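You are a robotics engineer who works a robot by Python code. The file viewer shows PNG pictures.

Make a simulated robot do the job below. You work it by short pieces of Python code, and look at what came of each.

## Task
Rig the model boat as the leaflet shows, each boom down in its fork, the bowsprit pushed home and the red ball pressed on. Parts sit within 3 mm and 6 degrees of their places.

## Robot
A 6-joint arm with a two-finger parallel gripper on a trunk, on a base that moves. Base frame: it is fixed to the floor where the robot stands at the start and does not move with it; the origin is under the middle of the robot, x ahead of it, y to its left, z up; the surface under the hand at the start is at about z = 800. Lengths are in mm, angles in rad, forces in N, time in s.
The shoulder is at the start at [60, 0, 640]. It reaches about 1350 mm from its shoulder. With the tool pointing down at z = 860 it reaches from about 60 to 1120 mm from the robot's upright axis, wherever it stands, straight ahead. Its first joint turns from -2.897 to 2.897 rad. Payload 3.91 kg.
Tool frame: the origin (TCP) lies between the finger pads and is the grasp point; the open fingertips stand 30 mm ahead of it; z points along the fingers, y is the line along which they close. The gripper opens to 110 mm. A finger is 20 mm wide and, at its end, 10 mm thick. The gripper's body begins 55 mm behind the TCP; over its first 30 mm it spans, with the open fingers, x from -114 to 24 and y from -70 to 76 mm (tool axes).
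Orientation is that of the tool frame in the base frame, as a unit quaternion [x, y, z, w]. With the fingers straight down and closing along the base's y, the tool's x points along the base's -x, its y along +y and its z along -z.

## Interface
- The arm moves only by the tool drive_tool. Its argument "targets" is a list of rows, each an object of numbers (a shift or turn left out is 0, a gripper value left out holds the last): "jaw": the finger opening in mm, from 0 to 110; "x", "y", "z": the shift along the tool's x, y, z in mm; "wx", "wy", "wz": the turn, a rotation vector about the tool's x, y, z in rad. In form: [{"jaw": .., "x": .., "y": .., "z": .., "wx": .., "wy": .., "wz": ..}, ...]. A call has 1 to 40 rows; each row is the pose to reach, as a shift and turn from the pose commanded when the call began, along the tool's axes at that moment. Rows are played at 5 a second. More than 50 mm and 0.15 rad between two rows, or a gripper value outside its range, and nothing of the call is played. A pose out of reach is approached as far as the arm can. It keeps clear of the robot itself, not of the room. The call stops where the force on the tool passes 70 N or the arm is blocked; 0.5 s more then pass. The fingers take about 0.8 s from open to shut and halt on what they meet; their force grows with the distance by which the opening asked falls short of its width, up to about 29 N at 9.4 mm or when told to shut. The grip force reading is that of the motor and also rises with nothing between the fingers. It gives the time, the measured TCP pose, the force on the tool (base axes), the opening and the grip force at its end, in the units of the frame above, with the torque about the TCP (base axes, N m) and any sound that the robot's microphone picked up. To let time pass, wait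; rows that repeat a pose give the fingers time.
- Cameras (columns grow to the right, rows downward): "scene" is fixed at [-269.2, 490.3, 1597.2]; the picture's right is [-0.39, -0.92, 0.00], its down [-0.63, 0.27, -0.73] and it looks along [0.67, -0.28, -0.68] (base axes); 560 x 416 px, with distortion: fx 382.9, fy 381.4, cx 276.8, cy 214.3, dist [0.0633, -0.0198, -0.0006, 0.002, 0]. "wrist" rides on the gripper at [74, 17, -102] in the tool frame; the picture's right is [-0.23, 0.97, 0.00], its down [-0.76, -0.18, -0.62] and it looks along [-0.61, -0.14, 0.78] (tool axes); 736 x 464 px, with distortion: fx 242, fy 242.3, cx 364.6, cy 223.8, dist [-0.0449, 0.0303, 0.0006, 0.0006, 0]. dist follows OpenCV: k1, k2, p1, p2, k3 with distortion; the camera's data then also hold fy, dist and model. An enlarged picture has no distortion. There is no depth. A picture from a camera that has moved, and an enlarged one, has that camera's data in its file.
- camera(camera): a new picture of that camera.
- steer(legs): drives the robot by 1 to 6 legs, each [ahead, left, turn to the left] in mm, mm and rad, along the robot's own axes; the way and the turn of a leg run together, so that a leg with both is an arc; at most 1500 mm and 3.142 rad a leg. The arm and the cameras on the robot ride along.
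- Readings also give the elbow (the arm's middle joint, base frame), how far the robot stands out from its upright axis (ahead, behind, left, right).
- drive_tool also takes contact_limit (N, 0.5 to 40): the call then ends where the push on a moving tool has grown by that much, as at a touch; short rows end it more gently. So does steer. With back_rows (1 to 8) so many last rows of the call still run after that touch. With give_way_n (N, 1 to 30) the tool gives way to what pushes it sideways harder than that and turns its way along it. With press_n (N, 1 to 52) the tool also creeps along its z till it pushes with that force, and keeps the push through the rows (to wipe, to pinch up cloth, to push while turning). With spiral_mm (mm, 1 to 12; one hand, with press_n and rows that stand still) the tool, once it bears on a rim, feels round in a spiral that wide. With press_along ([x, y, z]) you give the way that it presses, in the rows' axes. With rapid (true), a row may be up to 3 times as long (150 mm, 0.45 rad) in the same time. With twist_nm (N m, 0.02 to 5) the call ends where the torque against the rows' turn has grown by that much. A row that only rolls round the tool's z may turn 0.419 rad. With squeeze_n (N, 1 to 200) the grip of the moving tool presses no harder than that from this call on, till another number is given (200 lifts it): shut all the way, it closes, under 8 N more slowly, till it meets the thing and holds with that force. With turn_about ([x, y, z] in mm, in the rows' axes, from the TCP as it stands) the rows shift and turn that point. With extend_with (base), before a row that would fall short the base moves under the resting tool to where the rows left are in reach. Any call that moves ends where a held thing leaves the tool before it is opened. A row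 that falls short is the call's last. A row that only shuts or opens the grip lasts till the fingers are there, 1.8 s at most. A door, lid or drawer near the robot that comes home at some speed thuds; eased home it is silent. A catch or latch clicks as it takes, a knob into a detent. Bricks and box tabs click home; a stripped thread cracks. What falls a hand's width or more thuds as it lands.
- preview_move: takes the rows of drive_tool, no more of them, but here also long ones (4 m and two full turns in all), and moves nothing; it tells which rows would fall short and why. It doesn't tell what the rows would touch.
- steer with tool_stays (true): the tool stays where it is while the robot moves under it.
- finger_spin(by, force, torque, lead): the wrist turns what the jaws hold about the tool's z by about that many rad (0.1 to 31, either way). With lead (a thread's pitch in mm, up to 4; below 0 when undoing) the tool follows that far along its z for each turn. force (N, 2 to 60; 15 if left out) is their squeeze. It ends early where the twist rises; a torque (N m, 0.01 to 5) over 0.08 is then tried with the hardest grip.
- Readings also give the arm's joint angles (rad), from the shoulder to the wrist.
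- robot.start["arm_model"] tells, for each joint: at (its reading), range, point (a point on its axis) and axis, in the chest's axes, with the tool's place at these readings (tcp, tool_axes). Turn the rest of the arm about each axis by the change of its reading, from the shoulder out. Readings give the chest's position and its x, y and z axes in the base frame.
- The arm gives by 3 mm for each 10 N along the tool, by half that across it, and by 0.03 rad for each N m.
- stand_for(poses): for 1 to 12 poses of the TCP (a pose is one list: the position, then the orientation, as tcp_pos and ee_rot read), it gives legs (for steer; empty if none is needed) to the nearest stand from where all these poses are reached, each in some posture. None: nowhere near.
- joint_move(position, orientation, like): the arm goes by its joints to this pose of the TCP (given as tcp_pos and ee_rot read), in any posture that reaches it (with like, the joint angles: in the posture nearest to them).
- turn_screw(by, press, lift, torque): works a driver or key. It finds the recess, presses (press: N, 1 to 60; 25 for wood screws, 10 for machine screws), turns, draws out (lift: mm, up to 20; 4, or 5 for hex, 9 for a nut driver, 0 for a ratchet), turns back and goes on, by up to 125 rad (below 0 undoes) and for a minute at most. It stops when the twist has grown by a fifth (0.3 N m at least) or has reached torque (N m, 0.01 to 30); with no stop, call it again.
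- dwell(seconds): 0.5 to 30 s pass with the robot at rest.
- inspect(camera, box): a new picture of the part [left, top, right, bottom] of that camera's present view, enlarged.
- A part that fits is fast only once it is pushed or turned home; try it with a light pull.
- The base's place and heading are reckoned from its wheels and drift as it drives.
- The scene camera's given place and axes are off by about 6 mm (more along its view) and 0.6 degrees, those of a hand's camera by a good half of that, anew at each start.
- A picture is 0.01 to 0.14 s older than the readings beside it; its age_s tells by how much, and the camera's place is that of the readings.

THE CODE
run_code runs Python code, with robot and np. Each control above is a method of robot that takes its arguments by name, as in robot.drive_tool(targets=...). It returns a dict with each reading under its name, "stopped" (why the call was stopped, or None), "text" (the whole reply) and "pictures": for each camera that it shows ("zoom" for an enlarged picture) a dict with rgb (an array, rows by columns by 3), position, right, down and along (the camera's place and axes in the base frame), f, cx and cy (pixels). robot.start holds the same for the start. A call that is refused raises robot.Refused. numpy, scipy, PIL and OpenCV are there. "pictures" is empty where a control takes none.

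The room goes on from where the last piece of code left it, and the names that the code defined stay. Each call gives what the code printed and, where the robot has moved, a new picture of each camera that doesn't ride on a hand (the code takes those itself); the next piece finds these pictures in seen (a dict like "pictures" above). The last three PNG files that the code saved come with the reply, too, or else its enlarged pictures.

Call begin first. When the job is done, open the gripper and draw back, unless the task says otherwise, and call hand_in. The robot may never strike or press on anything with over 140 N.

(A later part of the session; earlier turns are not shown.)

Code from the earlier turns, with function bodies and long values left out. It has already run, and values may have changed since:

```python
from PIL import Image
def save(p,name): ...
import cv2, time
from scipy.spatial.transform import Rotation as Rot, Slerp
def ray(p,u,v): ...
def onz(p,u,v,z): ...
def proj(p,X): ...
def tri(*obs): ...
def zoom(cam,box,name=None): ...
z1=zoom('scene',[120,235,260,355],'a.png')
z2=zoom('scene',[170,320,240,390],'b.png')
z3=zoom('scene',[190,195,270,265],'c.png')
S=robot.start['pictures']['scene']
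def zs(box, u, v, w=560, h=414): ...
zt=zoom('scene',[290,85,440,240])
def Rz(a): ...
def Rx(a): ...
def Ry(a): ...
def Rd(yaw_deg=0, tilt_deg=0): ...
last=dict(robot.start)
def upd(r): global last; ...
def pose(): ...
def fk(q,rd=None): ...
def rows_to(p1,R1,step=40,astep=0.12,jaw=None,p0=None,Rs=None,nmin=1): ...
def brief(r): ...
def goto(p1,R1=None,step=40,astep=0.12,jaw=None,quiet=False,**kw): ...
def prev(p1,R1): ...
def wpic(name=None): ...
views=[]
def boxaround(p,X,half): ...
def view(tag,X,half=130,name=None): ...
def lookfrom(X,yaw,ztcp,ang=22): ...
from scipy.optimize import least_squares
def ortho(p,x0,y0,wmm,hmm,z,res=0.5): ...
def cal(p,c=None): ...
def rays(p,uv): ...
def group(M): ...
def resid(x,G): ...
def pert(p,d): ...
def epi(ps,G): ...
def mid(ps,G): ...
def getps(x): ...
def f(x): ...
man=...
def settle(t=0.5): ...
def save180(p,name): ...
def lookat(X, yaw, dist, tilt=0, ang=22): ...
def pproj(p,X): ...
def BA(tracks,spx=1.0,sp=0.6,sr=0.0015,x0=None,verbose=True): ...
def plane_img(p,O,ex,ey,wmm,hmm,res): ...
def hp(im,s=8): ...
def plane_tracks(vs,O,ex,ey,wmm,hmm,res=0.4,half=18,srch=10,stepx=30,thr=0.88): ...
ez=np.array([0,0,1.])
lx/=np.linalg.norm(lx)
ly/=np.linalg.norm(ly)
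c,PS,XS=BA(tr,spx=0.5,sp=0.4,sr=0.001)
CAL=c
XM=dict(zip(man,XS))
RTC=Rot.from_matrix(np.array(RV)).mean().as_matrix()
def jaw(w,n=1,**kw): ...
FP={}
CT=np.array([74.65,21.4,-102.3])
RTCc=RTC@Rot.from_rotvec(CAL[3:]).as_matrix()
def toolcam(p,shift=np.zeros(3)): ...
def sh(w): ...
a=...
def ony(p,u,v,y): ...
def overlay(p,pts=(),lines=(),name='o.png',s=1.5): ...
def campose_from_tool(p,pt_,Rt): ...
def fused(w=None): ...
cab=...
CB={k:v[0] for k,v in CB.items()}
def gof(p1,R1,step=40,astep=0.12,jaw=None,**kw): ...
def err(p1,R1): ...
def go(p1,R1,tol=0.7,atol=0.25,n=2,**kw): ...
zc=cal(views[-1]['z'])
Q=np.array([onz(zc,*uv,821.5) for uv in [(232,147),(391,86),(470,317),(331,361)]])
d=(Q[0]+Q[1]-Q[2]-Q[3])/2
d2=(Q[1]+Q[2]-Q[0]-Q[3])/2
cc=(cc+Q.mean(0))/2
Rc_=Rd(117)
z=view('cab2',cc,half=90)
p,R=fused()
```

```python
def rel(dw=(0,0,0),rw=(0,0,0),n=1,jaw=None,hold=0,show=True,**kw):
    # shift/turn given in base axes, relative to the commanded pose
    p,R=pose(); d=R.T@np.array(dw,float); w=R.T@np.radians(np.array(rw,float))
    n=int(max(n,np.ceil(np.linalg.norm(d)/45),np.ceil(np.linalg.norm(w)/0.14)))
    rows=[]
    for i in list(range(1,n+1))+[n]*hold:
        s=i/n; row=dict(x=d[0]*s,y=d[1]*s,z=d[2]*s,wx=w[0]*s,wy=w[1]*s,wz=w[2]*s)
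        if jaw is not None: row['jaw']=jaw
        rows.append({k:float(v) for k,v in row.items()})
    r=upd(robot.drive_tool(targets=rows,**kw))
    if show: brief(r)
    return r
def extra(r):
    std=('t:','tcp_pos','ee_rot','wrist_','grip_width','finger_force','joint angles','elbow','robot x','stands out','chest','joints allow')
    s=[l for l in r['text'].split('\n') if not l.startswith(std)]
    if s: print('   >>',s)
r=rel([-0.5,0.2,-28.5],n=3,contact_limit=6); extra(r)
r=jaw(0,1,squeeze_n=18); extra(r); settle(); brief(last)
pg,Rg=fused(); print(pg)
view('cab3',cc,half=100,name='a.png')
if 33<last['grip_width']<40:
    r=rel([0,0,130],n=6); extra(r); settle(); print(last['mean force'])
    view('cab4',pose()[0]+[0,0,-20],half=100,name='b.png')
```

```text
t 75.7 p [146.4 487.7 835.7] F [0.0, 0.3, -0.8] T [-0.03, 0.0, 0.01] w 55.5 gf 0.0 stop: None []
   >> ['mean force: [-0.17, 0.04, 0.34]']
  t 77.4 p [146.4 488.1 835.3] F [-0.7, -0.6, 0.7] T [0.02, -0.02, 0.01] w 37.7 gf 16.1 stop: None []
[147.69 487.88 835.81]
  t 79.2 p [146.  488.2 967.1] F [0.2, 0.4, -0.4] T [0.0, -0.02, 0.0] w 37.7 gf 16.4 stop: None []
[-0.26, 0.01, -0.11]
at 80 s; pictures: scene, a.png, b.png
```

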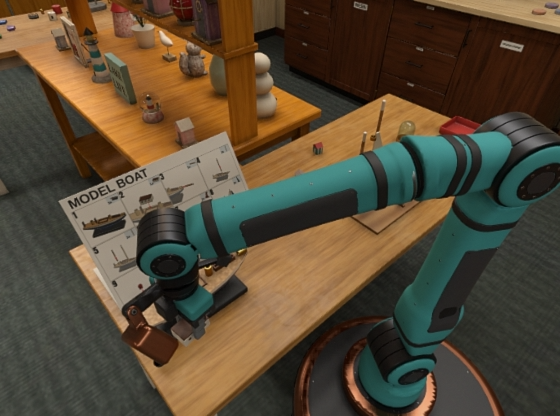

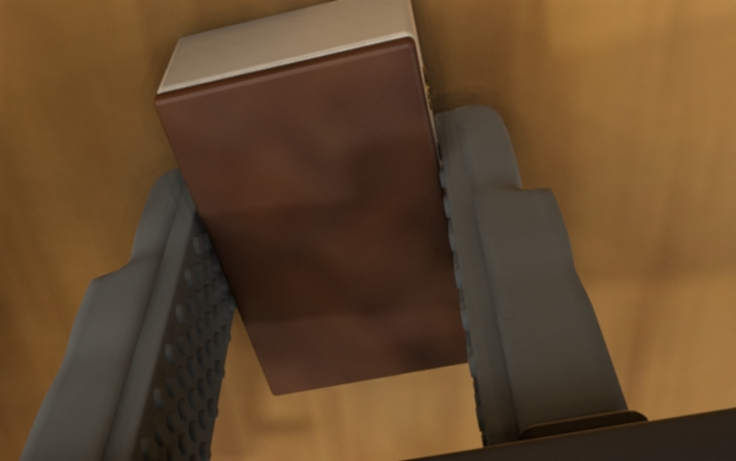

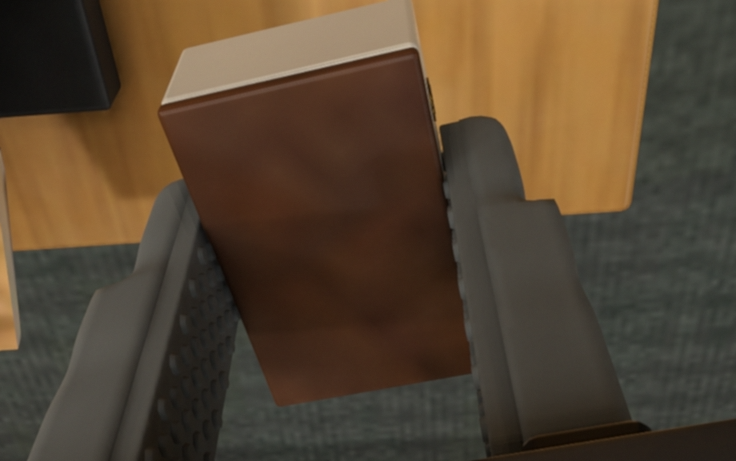

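```python
zt_=toolcam(views[-1]['z'])
for uv,zz in [((160,110),14.3),((419,51),14.3),((278,405),14.3),((184,48),38.3)]: print(onz(zt_,*uv,zz))
fw=XM['main']-XM['miz']; fw[2]=0; fw/=np.linalg.norm(fw); pt=np.cross(ez,fw); YB=np.degrees(np.arctan2(fw[1],fw[0]))+180; print(YB)
FC=(XM['fn']+XM['an']+XM['af']+XM['ff'])/4; print(FC,(FC-XM['main'])@fw,(FC-XM['main'])@pt)
RB=Rd(YB)
rel([0,0,15])
gof([FC[0],FC[1],982],RB,step=30)
go([FC[0],FC[1],940],RB,step=15)
z=view('cab5',FC+fw*10,half=90,name='a.png')
```

```text
[ 28.78 -18.31  14.3 ]
[28.71 19.13 14.3 ]
[-30.61 -18.57  14.3 ]
[ 28.62 -18.67  38.3 ]
108.20078998736426
[285.24 467.7  883.78] -52.959911230260964 -0.03985880616791925
  t 80.2 p [146.1 486.9 982.3] F [0.6, -0.2, -0.3] T [0.0, -0.01, 0.04] w 37.7 gf 16.4 stop: None []
  at [285.93 467.17 939.85] err [-0.69  0.53  0.15] [ 0.04 -0.03  0.09] F [-0.01, 0.44, -0.22] w 37.7
at 85 s; pictures: scene, a.png
```

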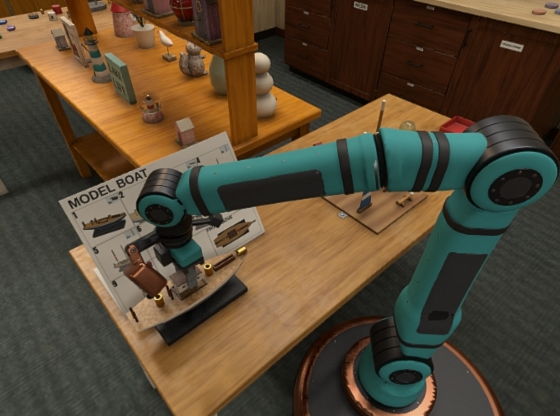

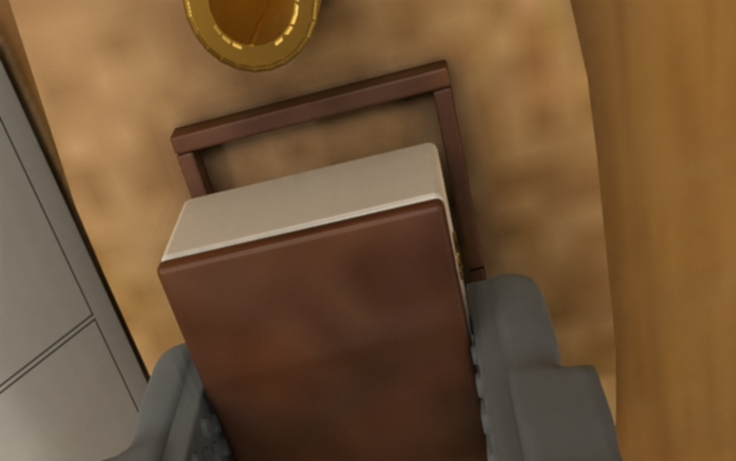

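```python
zt_=toolcam(views[-1]['z'])
for zz in (54,55,56):
    print(zz,[onz(zt_,*uv,zz) for uv in [(192,152),(433,92),(171,137),(449,68)]])
print([onz(zt_,*uv,38.3) for uv in [(185,200),(436,142)]])
zc=cal(views[-1]['z'])
print(tri((zc,171,137),*[(PS[i],*uv) for i,uv in man['ff'].items()]),tri((zc,449,68),*[(PS[i],*uv) for i,uv in man['fn'].items()]))
```

```text
54 [array([ 30.54, -19.49,  54.  ]), array([30.63, 19.94, 54.  ]), array([ 33.54, -21.92,  54.  ]), array([33.48, 23.  , 54.  ])]
55 [array([ 30.26, -19.75,  55.  ]), array([30.34, 19.94, 55.  ]), array([ 33.28, -22.2 ,  55.  ]), array([33.22, 23.01, 55.  ])]
56 [array([ 29.98, -20.02,  56.  ]), array([30.06, 19.93, 56.  ]), array([ 33.01, -22.47,  56.  ]), array([32.95, 23.02, 56.  ])]
[array([ 28.53, -18.86,  38.3 ]), array([28.24, 19.17, 38.3 ])]
(array([317.01, 442.7 , 883.54]), [0.78, 0.31, 0.18, 0.43, 0.84, 1.25, 0.84, 1.54]) (array([274.12, 428.91, 883.08]), [0.15, 0.69, 1.02, 0.37, 0.33, 0.15, 1.09, 0.5])
at 85 s; pictures: none, as the robot has not moved
```

```python
def relt(d=(0,0,0),w=(0,0,0),**kw):
    p,R=pose(); return rel(R@np.array(d,float),R@np.array(w,float),**kw)
r=relt([0.5,-0.1,14],n=3,contact_limit=4); settle(); print(fused()[0],last['mean force'])
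z=view('cab6',FC+fw*10,half=80,name='a.png')
```

```text
t 86.5 p [284.2 467.8 926. ] F [0.6, -0.6, -0.3] T [0.0, -0.01, -0.01] w 37.7 gf 16.1 stop: None []
[285.77 467.59 925.89] [-0.12, -0.27, -0.2]
at 87 s; pictures: scene, a.png
```

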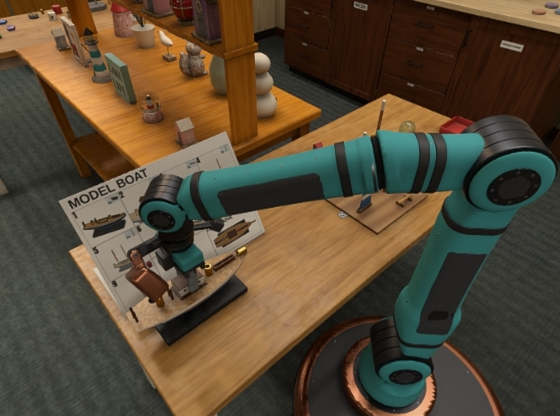

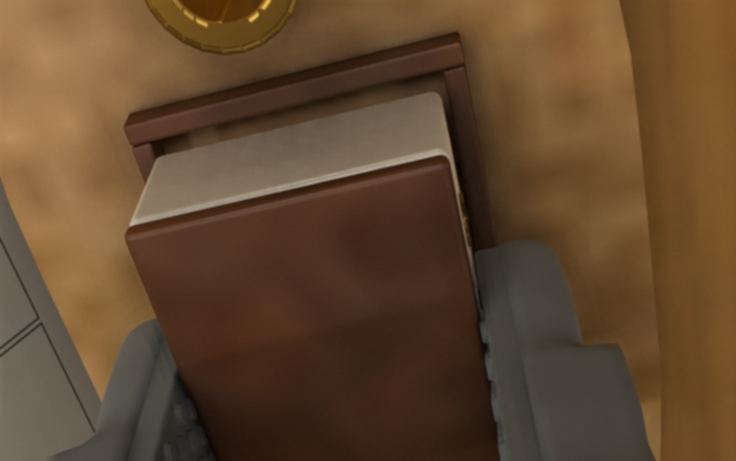

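```python
zt_=toolcam(views[-1]['z'])
print([onz(zt_,*uv,42.1) for uv in [(150,143),(444,70)]],[onz(zt_,*uv,38.3) for uv in [(156,157),(441,91)]])
r=relt([0.4,0,9],n=9,contact_limit=3); extra(r); settle(); print(fused()[0],last['mean force'],last['wrist_torque'])
z=view('cab7',FC+fw*10,half=80,name='a.png')
```

```text
[array([ 29.24, -20.12,  42.1 ]), array([29.49, 20.11, 42.1 ])] [array([ 28.49, -18.92,  38.3 ]), array([28.22, 19.28, 38.3 ])]
  t 89.5 p [285.8 466.2 918.3] F [-1.4, 0.2, 1.1] T [0.01, 0.04, 0.04] w 37.7 gf 15.8 stop: stopped in row 9: the force on the tool changed by as much as was asked; the commanded pose now lies on the row's line, as far along as the tool got []
   >> ["stopped in row 9: the force on the tool changed by as much as was asked; the commanded pose now lies on the row's line, as far along as the tool got"]
[286.11 467.35 918.14] [-0.25, -0.19, 1.18] [0.02, -0.04, 0.04]
at 90 s; pictures: scene, a.png
```

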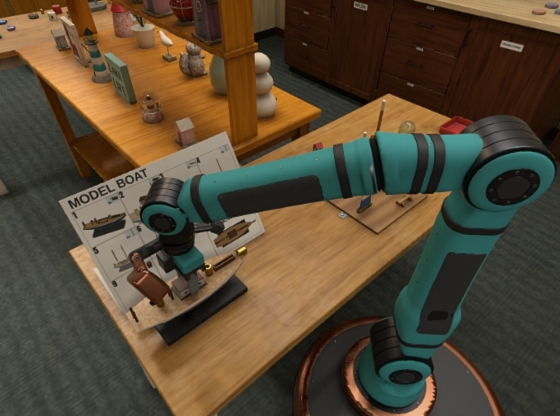

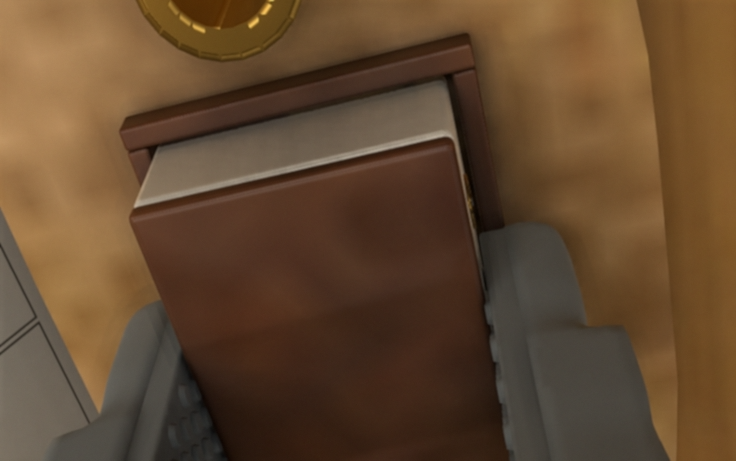

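```python
r=jaw(54,2); extra(r)
rel([0,0,70],n=4); settle()
view('cab8',FC+fw*10,half=90,name='a.png')
M0=XM['main'].copy(); M0[2]=880.5
def bo(a,b=0,c=0): return M0+fw*a+pt*b+ez*c
def tob(X): X=np.array(X)-M0; return np.array([X@fw,X@pt,X[2]])
tube=tri((PS[13],130,246),(PS[14],121,249),(PS[17],611,170),(PS[9],200,231)); print(tube,tob(tube[0]))
TB=tube[0]
p,R=lookat(TB,YB,190,tilt=25); print(p)
go(p,R,n=0,jaw=80); view('tube1',TB,half=62,name='b.png')
p,R=lookat(TB,YB-80,190,tilt=10); print(p)
go(p,R,n=0); view('tube2',TB,half=62,name='c.png')
```

```text
>> ['mean force: [0.09, -0.18, -0.16]']
  t 92.1 p [283.6 464.5 988.8] F [-0.2, -0.3, -0.2] T [0.0, 0.02, 0.0] w 54.4 gf 0.0 stop: None []
(array([332.  , 326.62, 888.65]), [0.34, 0.42, 0.32, 0.15]) [95.66  0.32  8.15]
[341.4  301.18 957.84]
  at [341.63 305.6  958.09] err [-0.23 -4.42 -0.25] [-0.16  0.07  0.01] F [-0.11, 0.23, -0.03] w 80.7
[325.17 321.85 962.5 ]
  at [326.56 320.38 962.  ] err [-1.39  1.47  0.5 ] [-0.19 -0.11 -0.12] F [0.56, -0.02, -0.23] w 80.7
at 98 s; pictures: scene, a.png, b.png, c.png
```

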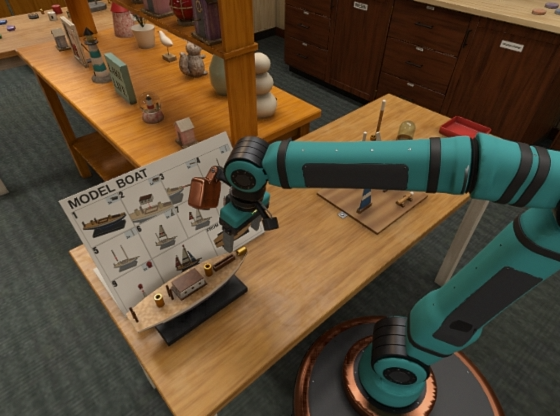

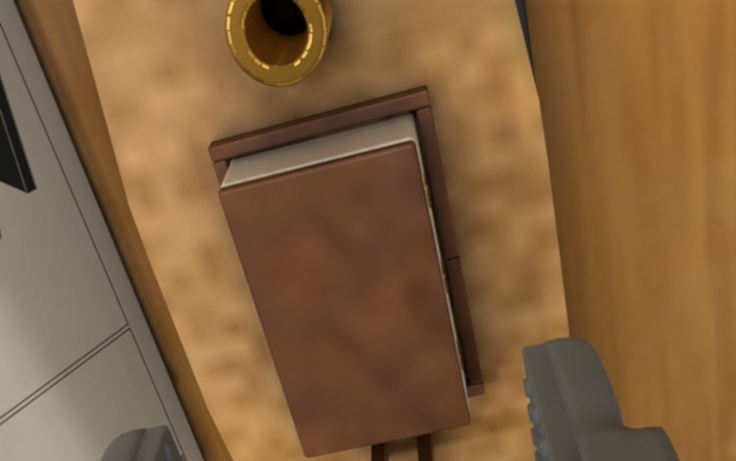

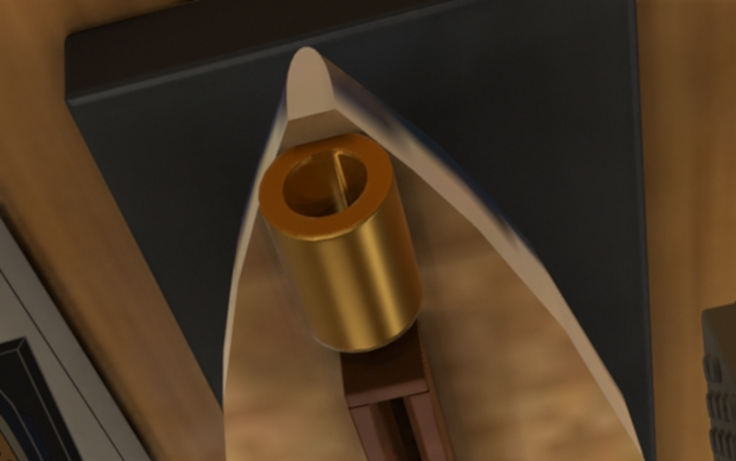

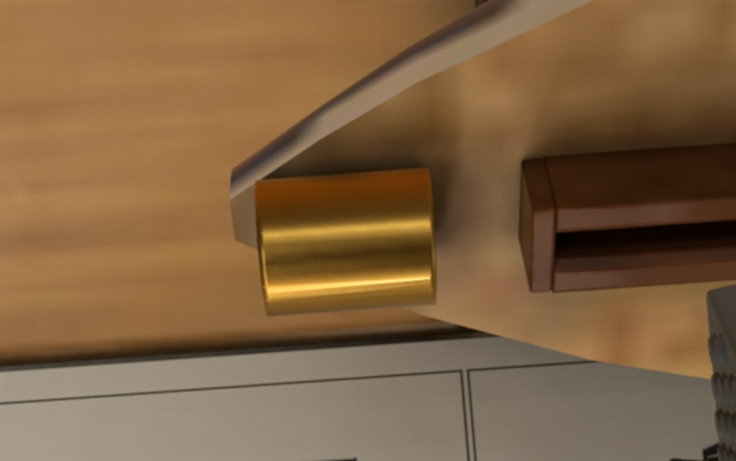

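```python
V={v['tag']:v for v in views}
def cz(tag): return cal([v for v in views if v['tag']==tag][-1]['z'])
t1,t2=cz('tube1'),cz('tube2')
m=tri((t1,324,183),(t2,262,248)); print(m,tob(m[0]))
def onplane(p,u,v,X0,n):
    o,d=ray(p,u,v); return o+d*((X0-o)@n)/(d@n)
print('mouth',tob(onplane(t2,262,248,M0,pt)),'aft',tob(onplane(t2,432,236,M0,pt)))
print('slot front top corners',tri((t1,349,406),(t2,530,291)),)
for uv in [(349,406),(429,391)]: print(tob(onz(t1,*uv,893)))
a=tri((t1,347,396),(t2,530,291))[0]; b=tri((t1,427,380),(t2,533,209))[0]; print(tob(a),tob(b))
def circ(c,ax,r,n=40):
    ax=np.array(ax,float); u=np.cross(ax,[0.3,0.5,0.81]); u/=np.linalg.norm(u); v=np.cross(ax,u); t=np.linspace(0,2*np.pi,n)
    return c+r*(np.outer(np.cos(t),u)+np.outer(np.sin(t),v))
mm=m[0]
L=[circ(mm,fw,4.8),circ(mm,fw,7.8),circ(mm-fw*20,fw,7.8)]
overlay(t1,[],L,'a.png',1.3);overlay(t2,[],L,'b.png',1.3);
```

```text
(array([334.87, 316.91, 888.3 ]), [0.07, 0.07]) [105.79   0.01   7.8 ]
mouth [105.76   0.     7.92] aft [83.65  0.    7.93]
slot front top corners (array([328.9 , 351.04, 895.38]), [0.3, 0.3])
[68.13  5.72 12.5 ]
[67.66 -6.1  12.5 ]
[71.47  5.45 13.42] [71.5  -6.31 13.55]
at 98 s; pictures: a.png, b.png
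```

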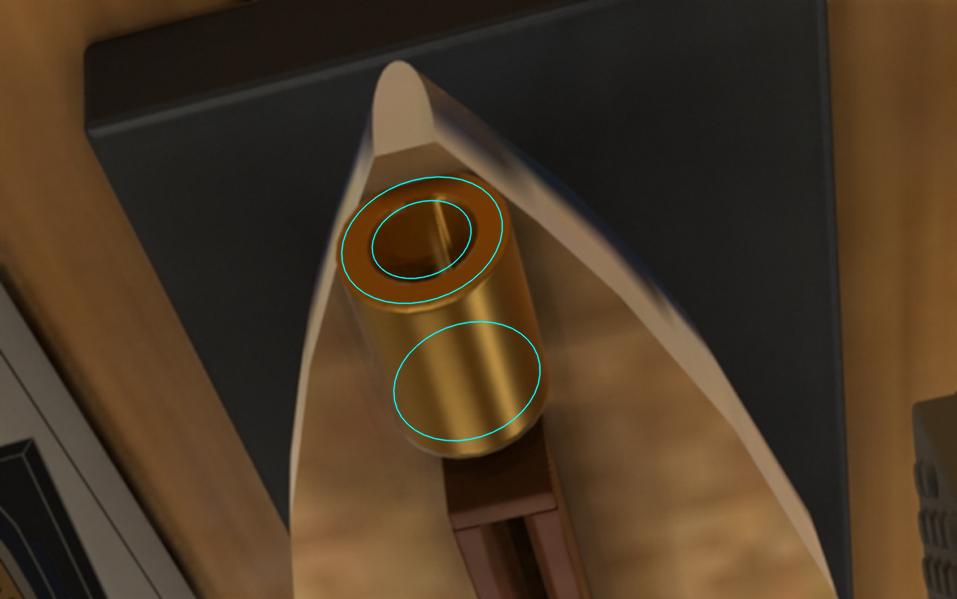

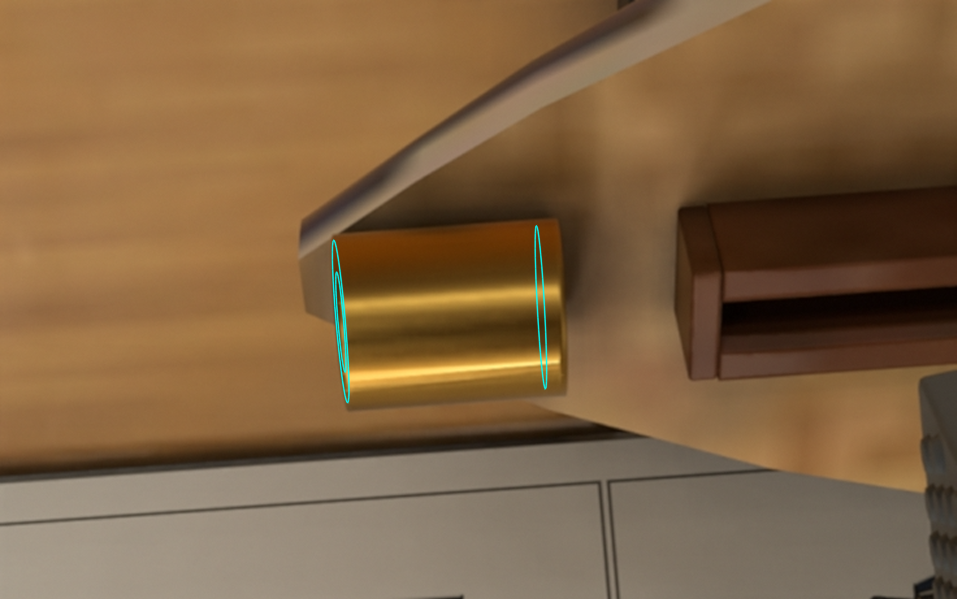

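```python
jaw(110)
for tag,X,yaw,tilt,half in [('slot1',bo(35,0,15),YB-75,-15,75),('fork1a',bo(-110,0,25),YB-75,-15,70),('fork2a',bo(-180,0,25),YB-75,-15,70)]:
    p,R=lookat(X,yaw,200,tilt=tilt); print(p)
    go(p,R,n=0); view(tag,X,half=half,name=tag+'.png')
```

```text
[331.73 396.4  975.83]
  at [331.27 398.21 974.81] err [ 0.46 -1.81  1.02] [0.21 0.06 0.01] F [-0.01, -0.25, 0.13] w 110.3
[286.44 534.15 985.83]
  at [286.97 530.74 989.45] err [-0.53  3.4  -3.62] [-0.17 -0.17 -0.1 ] F [-0.02, 0.31, 0.13] w 110.3
[264.57 600.64 985.83]
  at [261.54 601.82 983.59] err [ 3.03 -1.18  2.23] [-0.01  0.23  0.04] F [-0.02, 0.12, -0.31] w 110.3
at 104 s; pictures: scene, slot1.png, fork1a.png, fork2a.png
```

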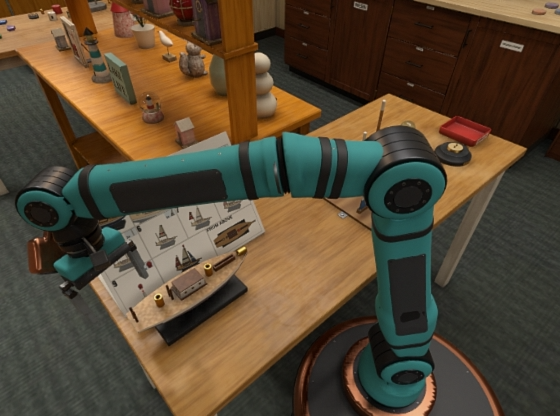

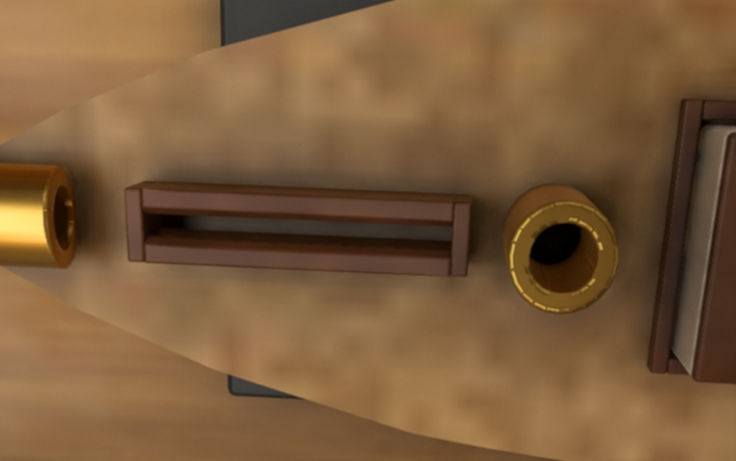

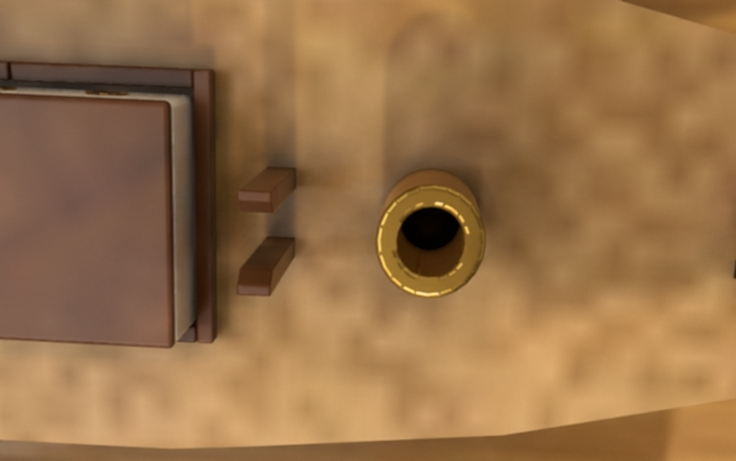

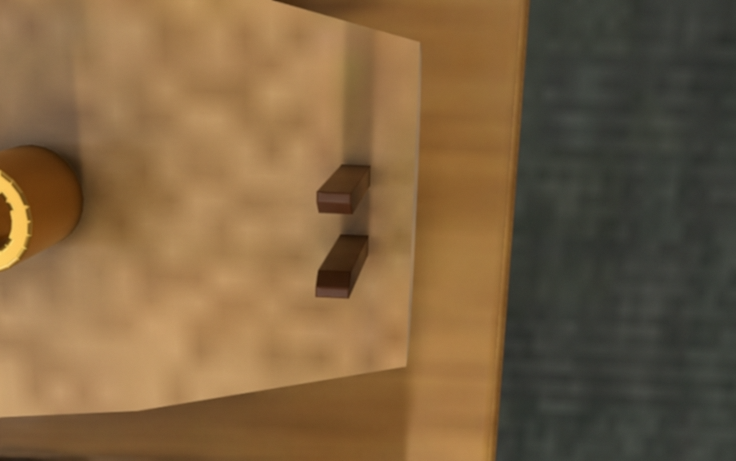

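```python
for tag,X,yaw,tilt,half in [('fork2b',bo(-180,0,25),YB-25,22,70),('fork1b',bo(-110,0,25),YB-25,22,70),('slot2',bo(35,0,15),YB-25,22,75)]:
    p,R=lookat(X,yaw,215,tilt=tilt); print(p)
    go(p,R,n=0); view(tag,X,half=half,name=tag+'.png')
```

```text
[239.68 548.23 994.09]
  at [243.02 550.22 994.6 ] err [-3.34 -1.99 -0.51] [ 0.05 -0.05  0.  ] F [0.22, -0.13, 0.02] w 110.3
[261.54 481.73 994.09]
  at [259.84 481.07 992.16] err [1.7  0.66 1.93] [0.02 0.   0.  ] F [0.3, 0.35, -0.05] w 110.3
[306.83 343.98 984.09]
  at [307.49 342.89 985.66] err [-0.66  1.09 -1.57] [-0.09 -0.01 -0.06] F [-0.09, -0.05, -0.09] w 110.3
at 110 s; pictures: scene, fork2b.png, fork1b.png, slot2.png
```

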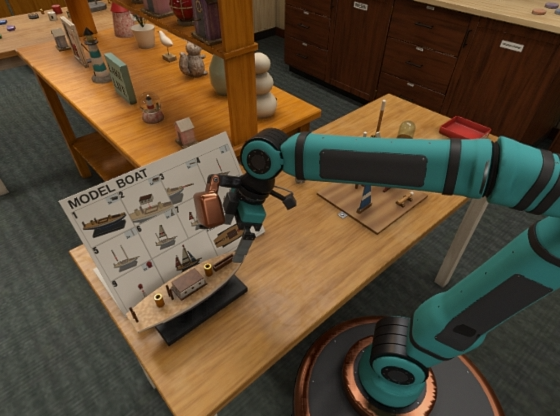

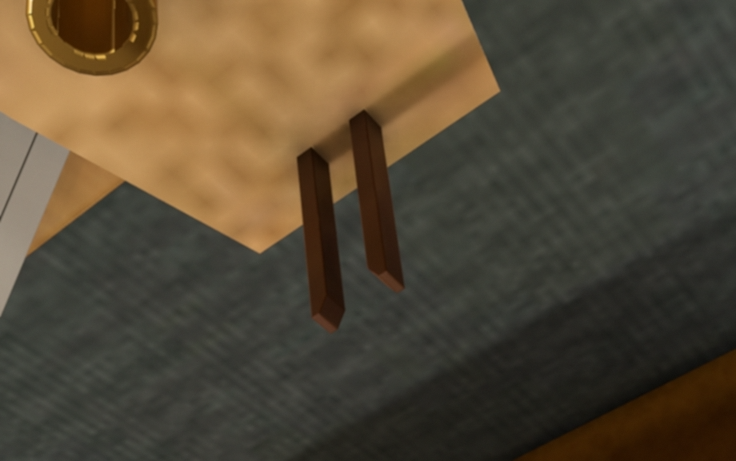

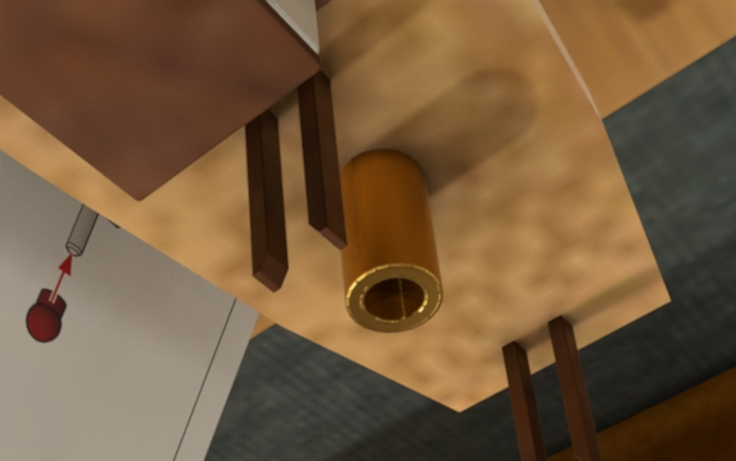

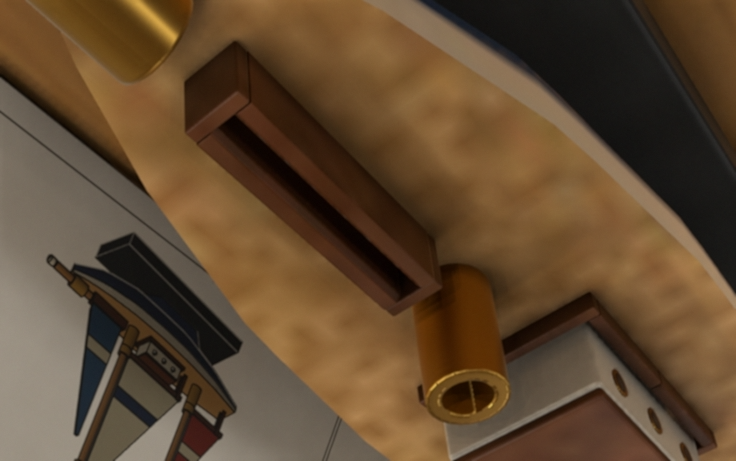

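```python
def T2(a,ua,b,ub):
    X,e=tri((cz(a),*ua),(cz(b),*ub)); return tob(X),e
for n,ua,ub in [('fn',(126,189),(238,91)),('ff',(130,261),(186,131)),('an',(471,204),(441,287)),('af',(467,277),(393,315)),('main',(563,257),(467,397))]: print(n,T2('slot1',ua,'slot2',ub))
print([tob(onz(cz('slot1'),*uv,894)) for uv in [(143,213),(144,240),(452,225),(451,253)]])
for n,ua,ub in [('near',(255,201),(333,236)),('far',(254,285),(268,276)),('miz',(431,241),(394,298))]: print(n,T2('fork1a',ua,'fork1b',ub))
for n,ua,ub in [('near',(334,202),(389,280)),('far',(333,287),(327,318))]: print(n,T2('fork2a',ua,'fork2b',ub))
print('gap',[tob(onz(cz('fork1a'),*uv,915)) for uv in [(255,191),(255,211),(254,274),(254,295)]])
print('miz bore',[tob(onz(cz('fork1a'),*uv,907)) for uv in [(397,241),(465,241),(376,241),(486,241)]])
bs=tri((PS[7],531,124),(PS[5],209,93),(PS[1],194,279),(PS[6],379,12),(PS[2],338,374)); be=tri((PS[7],520,226),(PS[5],309,50),(PS[1],193,180),(PS[6],473,79),(PS[2],264,327)); print(bs,be,np.linalg.norm(bs[0]-be[0]))
gof([330,300,1080],Rd(YB))
gof([400,-100,1150],Rd(YB)); brief(last)
```

```text
fn (array([71.3 , -6.87, 16.28]), [0.1, 0.1])
ff (array([71.26,  4.5 , 16.05]), [0.0, 0.0])
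an (array([15.2 , -6.97, 16.4 ]), [0.11, 0.11])
af (array([15.03,  4.5 , 16.06]), [0.02, 0.02])
main (array([ 1.16, -1.49, 31.43]), [0.18, 0.18])
[array([69.34, -2.99, 13.5 ]), array([69.38,  1.36, 13.5 ]), array([17.99, -3.34, 13.5 ]), array([17.88,  1.13, 13.5 ])]
near (array([-97.35,  -6.66,  38.02]), [0.24, 0.24])
far (array([-97.11,   5.73,  38.01]), [0.6, 0.6])
miz (array([-123.27,   -0.51,   28.44]), [0.65, 0.65])
near (array([-179.1 ,   -7.46,   39.01]), [0.11, 0.11])
far (array([-179.12,    4.7 ,   38.93]), [0.25, 0.25])
gap [array([-97.01,  -7.89,  34.5 ]), array([-97.03,  -5.04,  34.5 ]), array([-96.95,   4.16,  34.5 ]), array([-96.98,   7.31,  34.5 ])]
miz bore [array([-118.29,   -0.59,   26.5 ]), array([-128.84,   -1.08,   26.5 ]), array([-115.03,   -0.44,   26.5 ]), array([-132.08,   -1.23,   26.5 ])]
(array([ 407.36, -248.71,  821.87]), [0.36, 0.64, 0.34, 0.35, 0.44]) (array([ 386.27, -185.69,  822.8 ]), [0.41, 0.41, 0.65, 1.15, 1.37]) 66.46163253165066
  t 114.5 p [ 397.8 -101.1 1151.6] F [-0.1, 0.2, 0.5] T [0.01, -0.03, 0.03] w 110.3 gf 0.2 stop: None []
at 114 s; pictures: scene
```

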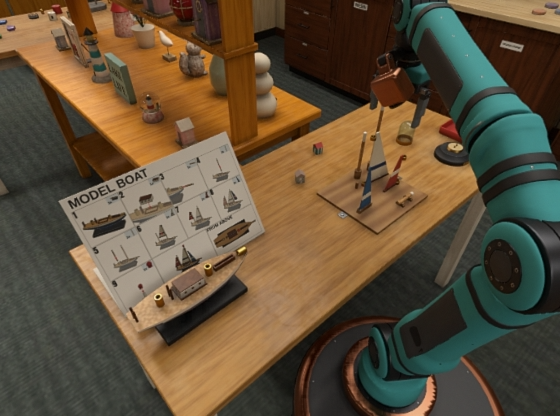

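```python
Qc=dict(ff=Q[0],fn=Q[1],an=Q[2],af=Q[3])
sob=[(z1,(340,105),XM['main']),(z1,(170,212),XM['miz']),(z1,(301,128),XM['ff']),(z1,(338,169),XM['fn']),(z1,(250,225),XM['an']),(z1,(214,181),XM['af']),
(zt,(330,43),XM['tall']),(zt,(281,127),XM['short']),(zt,(222,346),XM['screw2']),(z2,(275,127),Qc['ff']),(z2,(346,190),Qc['fn']),(z2,(221,317),Qc['an']),(z2,(148,251),Qc['af']),(z3,(484,218),XM['leafR']),(zt,(404,290),bs[0])]
def fs(c): return np.concatenate([(pproj(cal(p,c),X)[0]-uv)/p['f']*1000 for p,uv,X in sob])
s=least_squares(lambda c:np.r_[fs(c)/0.6,c[:3]/8,c[3:]/0.012],np.zeros(6),loss='soft_l1'); SC=s.x; print(SC[:3],np.degrees(SC[3:]),fs(SC).reshape(-1,2))
def scal(p): return cal(p,SC)
def box3(lo,hi):
    c=[[x,y,z] for x in(lo[0],hi[0]) for y in(lo[1],hi[1]) for z in(lo[2],hi[2])]; c=np.array(c,float)
    return [c[[i,j]] for i in range(8) for j in range(i+1,8) if bin(i^j).count('1')==1]
def sview(X,half,name=None):
    u,v=proj(scal(S),X)[0]; hh=half*416/560
    u=np.clip(u,half,560-half); v=np.clip(v,hh,416-hh)
    return scal(zoom('scene',[u-half,v-hh,u+half,v+hh],name))
gof([380,60,1100],Rd(YB+40)); settle()
p,R=fused(); g1=(sview(p+[0,0,90],100),p,R)
def showenv(g,name):
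    z,p,R=g
    L=[p+l@R.T for l in box3([-114,-70,-85],[24,76,-55])]
    overlay(z,[p+R@CT,p],L,name,1.6)
showenv(g1,'a.png')
gof([380,60,1100],Rd(YB-50)); settle()
p,R=fused(); g2=(sview(p+[0,0,90],100),p,R); showenv(g2,'b.png')
```

```text
[0.98 6.08 5.28] [-0.12  0.08  0.15] [[-0.42  2.76]
 [-0.32  1.53]
 [-0.29 -0.94]
 [ 0.4   0.02]
 [-0.48  0.2 ]
 [-1.19 -0.65]
 [ 0.06  1.25]
 [ 0.07  0.51]
 [-0.52 -0.27]
 [ 0.89  0.43]
 [ 1.15 -0.17]
 [-0.38 -0.06]
 [ 0.42 -0.55]
 [ 1.4  -0.94]
 [ 0.23 -0.39]]
at 120 s; pictures: scene, a.png, b.png
```

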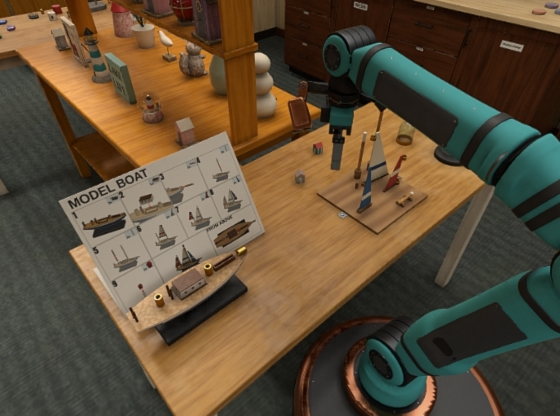

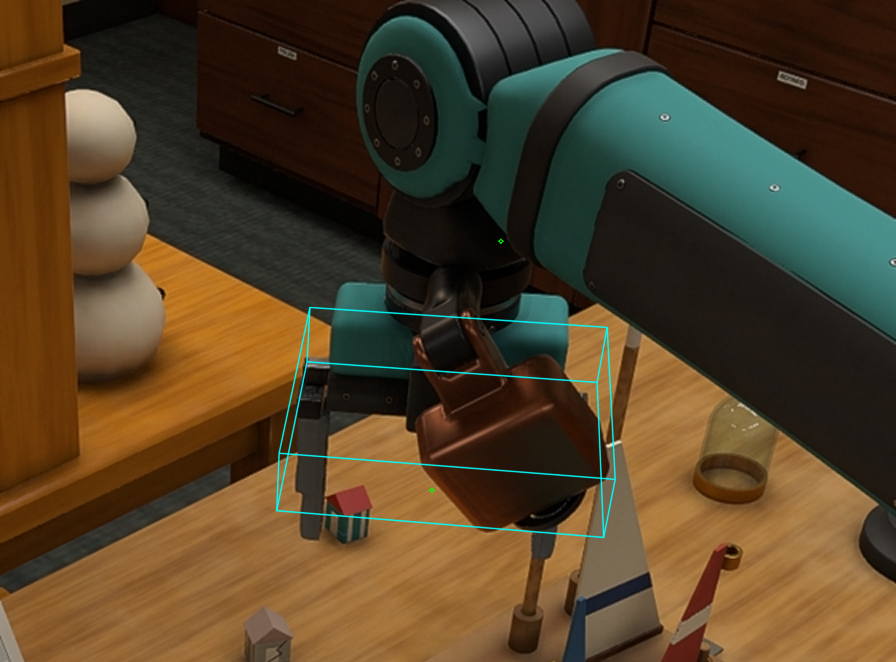

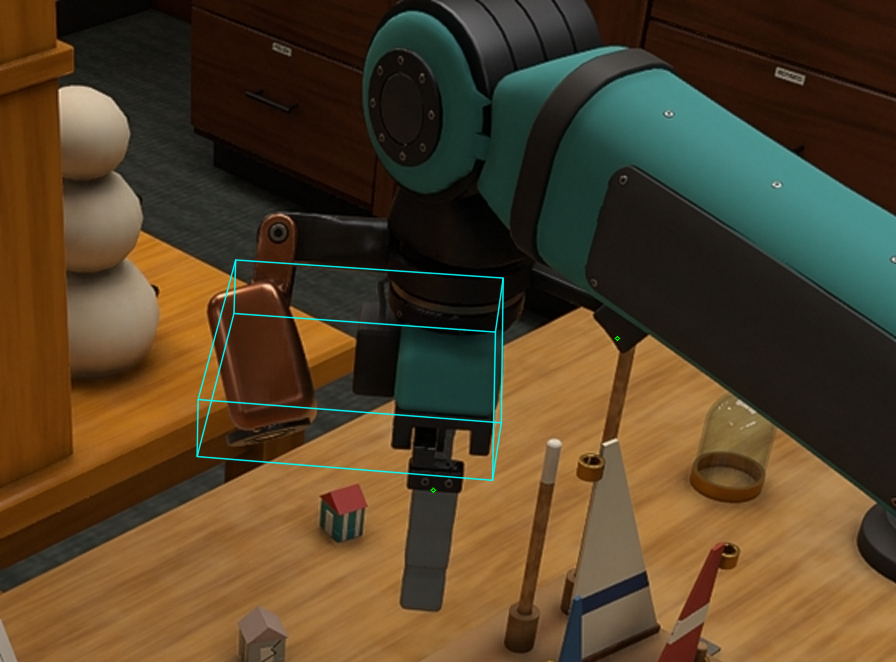

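```python
tp={'redTop':{7:(431,131),5:(205,273),6:(266,144),1:(283,397),2:(432,399),3:(528,289)},
'redLow':{7:(420,80),5:(230,204),6:(283,92),1:(296,320)},
'redPeg':{7:(421,88),5:(229,214),6:(282,99)},
'redBoom':{7:(418,189),5:(324,167),6:(376,149),1:(305,224),2:(348,266)},
'mainTop':{5:(389,394),1:(423,360),2:(391,310),3:(329,310),7:(305,364)},
'mainLow':{5:(383,244),1:(406,214),2:(385,178)},
'mainBoom':{7:(338,49),6:(224,141),3:(509,136)},
'mainPeakA':{5:(351,415),1:(410,409),2:(424,351),3:(376,315)},
'mainPeakF':{5:(373,412),3:(348,320),7:(304,362)},
'peg':{5:(426,246),1:(426,177),2:(353,145),6:(376,280),3:(294,195)},
'jibTip':{5:(577,162),6:(609,375),2:(70,286)},
'jibF':{5:(437,108),6:(483,205),2:(238,203),7:(429,298)},
'jibA':{5:(519,72),2:(165,152),3:(236,333)},
'shortSock':{7:(258,209),2:(451,147),3:(338,107),1:(466,259)},
'tallSock':{7:(243,103),2:(529,212),3:(447,62),6:(213,241)}}
TP={}
for k,o in tp.items():
    X,e=tri(*[(PS[i],*uv) for i,uv in o.items()]); TP[k]=X; print(k,X,tob(X)[:2],max(e))
print('bowsprit',tob(bs[0]),tob(be[0]),'short',tob(XM['short']),'tall',tob(XM['tall']))
```

```text
redTop [ 480.85 -249.81  910.25] [689.76 -38.32] 0.88
redLow [ 481.01 -250.75  814.61] [690.69 -38.47] 1.14
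redPeg [ 480.89 -249.51  828.27] [689.48 -38.19] 0.27
redBoom [ 459.42 -185.28  810.39] [621.75 -38.53] 1.0
mainTop [ 514.3  -148.06  986.93] [603.54  25.23] 0.75
mainLow [ 514.41 -147.67  817.15] [603.21  25.46] 0.51
mainBoom [ 532.65 -251.87  810.62] [707.89  10.24] 0.41
mainPeakA [ 517.65 -167.37  998.46] [622.93  22.38] 0.92
mainPeakF [ 515.9  -156.64  998.06] [612.19  24.07] 1.17
peg [ 511.18 -118.27  830.33] [574.27  31.57] 0.56
jibTip [402.9  -66.4  978.95] [491.17 -55.09] 0.55
jibF [ 424.78 -110.2   813.56] [539.61 -47.99] 1.42
jibA [407.87 -60.96 813.33] [487.55 -48.67] 1.46
shortSock [ 559.04 -150.11  833.74] [619.46  67.09] 0.75
tallSock [ 579.49 -211.5   831.04] [684.16  67.34] 1.09
bowsprit [ 665.75 -107.8   -58.63] [ 599.3  -108.15  -57.7 ] short [619.13  66.9   95.9 ] tall [683.62  66.35 175.73]
at 120 s; pictures: none, as the robot has not moved
```

```python
def seg(a,b,d=4):
    a=np.array(a,float);b=np.array(b,float);n=int(np.linalg.norm(b-a)/d)+2; return a+np.outer(np.linspace(0,1,n),b-a)
def quad(a,b,c,d,s=6):
    A=seg(a,d,s); Bq=np.array(b)+np.outer(np.linspace(0,1,len(A)),np.array(c)-np.array(b)); return np.vstack([seg(x,y,s) for x,y in zip(A,Bq)])
def cyl(a,b,r):
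    ax=np.array(b,float)-a; ax/=np.linalg.norm(ax); return np.vstack([circ(c,ax,r,9)[:-1] for c in seg(a,b)])
Z=lambda X,z:np.array([X[0],X[1],z])
OB={}
OB['tall']=cyl(Z(XM['tall'],808),XM['tall'],4.5); OB['short']=cyl(Z(XM['short'],808),XM['short'],4.5)
OB['mainsail']=np.vstack([quad(Z(TP['mainLow'],808),TP['mainBoom'],TP['mainPeakA'],TP['mainPeakF']),cyl(TP['mainTop']-[0,0,10],TP['mainTop'],9)])
OB['redsail']=np.vstack([quad(TP['redLow'],TP['redBoom'],Z(TP['redTop']-fw*18,917),Z(TP['redTop']-fw*8,917)),cyl(TP['redTop']-[0,0,10],TP['redTop']+[0,0,2],9)])
OB['jib']=quad(TP['jibA'],TP['jibF'],TP['jibTip']+fw*4,TP['jibTip']-fw*3)
lb=XM['leafL']; lt_=onplane(scal(S),226,131,lb,np.cross(lx,ly)); lt2=onplane(scal(S),59,201,lb,np.cross(lx,ly)); print('leaflet top',lt_,lt2,tob(lt_),tob(XM['leafR']))
LH=((lt_-lb)@ly+(lt2-lb)@ly)/2; lyb=ly*[1,1,-1]
OB['leaflet']=np.vstack([quad(lb,XM['leafR'],XM['leafR']+ly*LH,lb+ly*LH,10),quad(lb+ly*LH,XM['leafR']+ly*LH,XM['leafR']+ly*LH+lyb*LH,lb+ly*LH+lyb*LH,10)])
OB['deck']=np.vstack([quad(bo(-190,-28),bo(-190,28),bo(-50,46),bo(-50,-46)),quad(bo(-50,-46),bo(-50,46),bo(40,34),bo(40,-34)),quad(bo(40,-34),bo(40,34),bo(108,3),bo(108,-3)),cyl(bo(84,0,8),bo(106,0,8),8.3)])
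OB['forks']=np.vstack([seg(bo(a,b,0),bo(a,b,39)) for a in(-97,-179) for b in(-6,6)])
def hand_boxes(w):
    h=w/2
    return {'finger+':([-10,h,-55],[10,h+15,30]),'finger-':([-10,-h-15,-55],[10,-h,30]),'body':([-45,-max(62,h+15),-135],[24,max(62,h+15),-55]),'copper':([-120,-30,-160],[-50,76,-52]),'cam':([24,-5,-150],[100,47,-80]),'wrist':([-60,-60,-270],[60,60,-135])}
def clear(p,R,w=20,skip=(),lim=25):
    out=[]
    for on,P in OB.items():
        if on in skip: continue
        Pt=(P-p)@R
        for hn,(lo,hi) in hand_boxes(w).items():
            d=np.linalg.norm(np.maximum(0,np.maximum(np.array(lo)-Pt,Pt-np.array(hi))),axis=1).min()
            if d<lim: out.append((on,hn,round(float(d),1)))
    zmin=min((p+np.array([[x,y,z] for x in(lo[0],hi[0]) for y in(lo[1],hi[1]) for z in(lo[2],hi[2])])@R.T)[:,2].min() for lo,hi in hand_boxes(w).values())
    return sorted(out,key=lambda t:t[2]),round(zmin,1)
def roll(R,deg): return Rot.from_rotvec(fw*np.radians(deg)).as_matrix()@R
BC=(bs[0]+be[0])/2
RS=roll(Rd(YB-180),15); print('tool z',RS[:,2],RS[:,2]@pt)
for h in (0,30,60,100): print(h,clear(BC-RS[:,2]*(24+h),RS,20))
gof([380,60,1140],Rd(-20),jaw=22)
gof([370,-200,1130],RS)
go(BC-RS[:,2]*130,RS,n=1)
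view('bs1',BC,half=70,name='a.png')
```

```text
leaflet top [ 591.41  267.57 1063.93] [ 459.4   666.53 1063.34] [232.79 228.3  183.43] [232.2   77.27 -76.22]
tool z [ 0.25  0.08 -0.97] 0.2588190451025207
0 ([('redsail', 'copper', 7.6), ('redsail', 'body', 24.3)], np.float64(810.1))
30 ([], np.float64(839.0))
60 ([], np.float64(868.0))
100 ([], np.float64(906.7))
  at [ 364.44 -230.57  948.54] err [ 0.41  2.86 -0.64] [ 0.03  0.15 -0.08] F [0.19, 0.22, -0.04] w 21.7
at 129 s; pictures: scene, a.png
```

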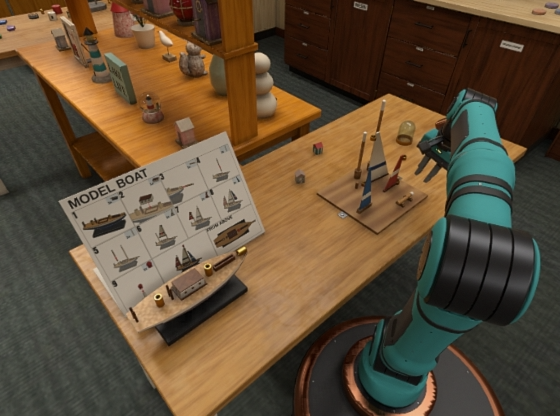

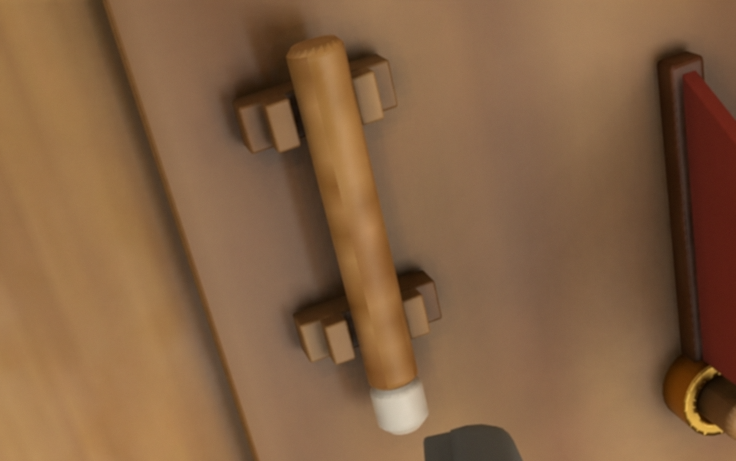

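```python
zb_=cz('bs1')
A_,e1=tri((zb_,316,48),(PS[7],520,226),(PS[5],309,50),(PS[1],193,180),(PS[6],473,79),(PS[2],264,327)); print(tob(A_),e1)
print([tob(onz(zb_,*uv,822)) for uv in [(316,48),(402,418),(287,58),(346,44),(371,390),(420,379)]])
print('cradles',[tob(onz(zb_,*uv,816)) for uv in [(299,147),(290,98),(346,317),(354,358)]])
print(err(BC-RS[:,2]*130,RS))
for h in (70,):
    gof(BC-RS[:,2]*h,RS,step=20); settle(); print(err(BC-RS[:,2]*h,RS))
    for i in range(2):
        gof(BC-RS[:,2]*h,RS); settle(); print(err(BC-RS[:,2]*h,RS),last['joint angles'])
view('bs2',BC,half=80,name='a.png')
```

```text
[ 599.46 -107.74  -56.88] [1.73, 0.46, 0.67, 0.78, 1.62, 1.08]
[array([ 600.58, -105.87,  -58.5 ]), array([ 669.79, -106.25,  -58.5 ]), array([ 600.69, -111.1 ,  -58.5 ]), array([ 601.39, -100.69,  -58.5 ]), array([ 661.92, -111.02,  -58.5 ]), array([ 663.05, -100.86,  -58.5 ])]
cradles [array([ 616.1 , -111.98,  -64.5 ]), array([ 607.95, -111.36,  -64.5 ]), array([ 648.49, -111.34,  -64.5 ]), array([ 656.96, -111.82,  -64.5 ])]
(array([ 0.41,  2.86, -0.64]), array([ 0.03,  0.15, -0.08]))
(array([ 0.79, -2.08,  0.07]), array([0.17, 0.01, 0.35]))
(array([-0.07,  0.72,  1.72]), array([ 0.13, -0.02, -0.17])) [0.731, -0.379, 0.0, 2.255, 0.248, 1.143, 0.429]
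(array([0.94, 0.42, 0.56]), array([-0.43,  0.14, -0.15])) [0.737, -0.379, 0.0, 2.251, 0.257, 1.152, 0.424]
at 133 s; pictures: scene, a.png
```

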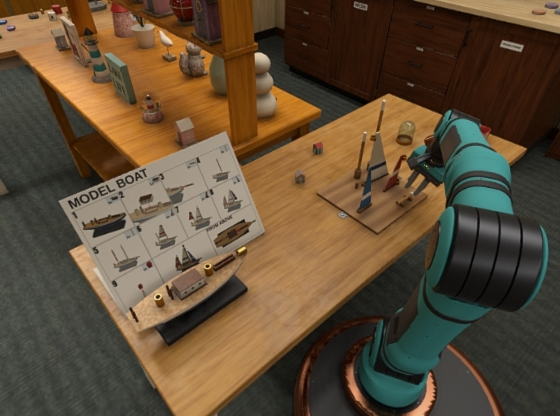

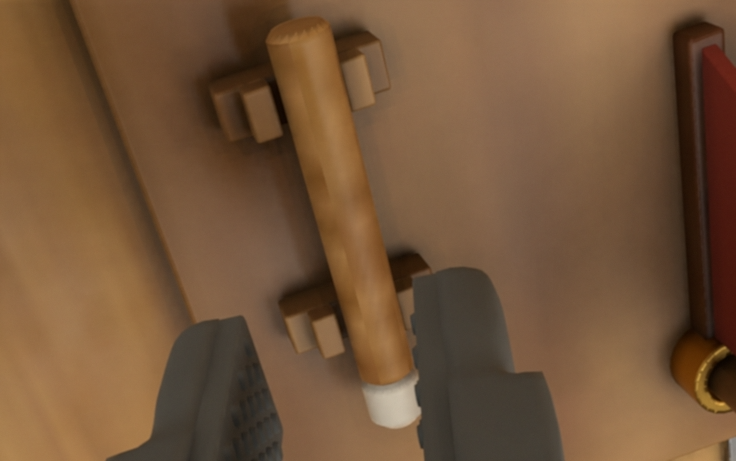

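```python
def tz(tag=None): return toolcam((views[-1] if tag is None else [v for v in views if v['tag']==tag][-1])['z'])
zt_=tz(); p,R=fused(); print('expected',R.T@(BC-p))
for zz in (70,72):
    print([onz(zt_,*uv,zz) for uv in [(299,33),(266,43),(331,27),(360,383),(413,370),(393,412)]])
print([onz(zt_,*uv,76) for uv in [(282,137),(336,312),(343,352)]])
print(tob(tri((cz('bs2'),299,33),(zb_,316,48),(PS[7],520,226),(PS[5],309,50),(PS[6],473,79),(PS[2],264,327))[0]))
```

```text
expected [-0.37  0.81 69.72]
[array([32.87,  0.81, 70.  ]), array([32.64, -4.39, 70.  ]), array([32.58,  5.68, 70.  ]), array([-28.51,  -4.73,  70.  ]), array([-28.05,   5.36,  70.  ]), array([-36.13,  -0.19,  70.  ])]
[array([32.38,  0.58, 72.  ]), array([32.16, -4.69, 72.  ]), array([32.1,  5.5, 72. ]), array([-29.71,  -5.03,  72.  ]), array([-29.25,   5.18,  72.  ]), array([-37.42,  -0.44,  72.  ])]
[array([16.54, -6.96, 76.  ]), array([-16.42,  -6.33,  76.  ]), array([-24.79,  -7.13,  76.  ])]
[ 599.37 -107.71  -56.7 ]
at 133 s; pictures: none, as the robot has not moved
```

```python
r=relt([-2,0.3,45],n=6,contact_limit=3); settle(); p,R=fused(); print(R.T@(BC-p),last['mean force'])
view('bs3',BC-fw*10,half=80,name='a.png')
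sview(BC,35,'b.png');
```

```text
t 134.8 p [ 390.4 -222.1  846.3] F [0.3, -0.2, 0.5] T [-0.02, 0.0, 0.01] w 21.7 gf 0.0 stop: None []
[ 2.97  1.1  25.72] [-0.01, 0.06, -0.06]
at 135 s; pictures: scene, a.png, b.png
```

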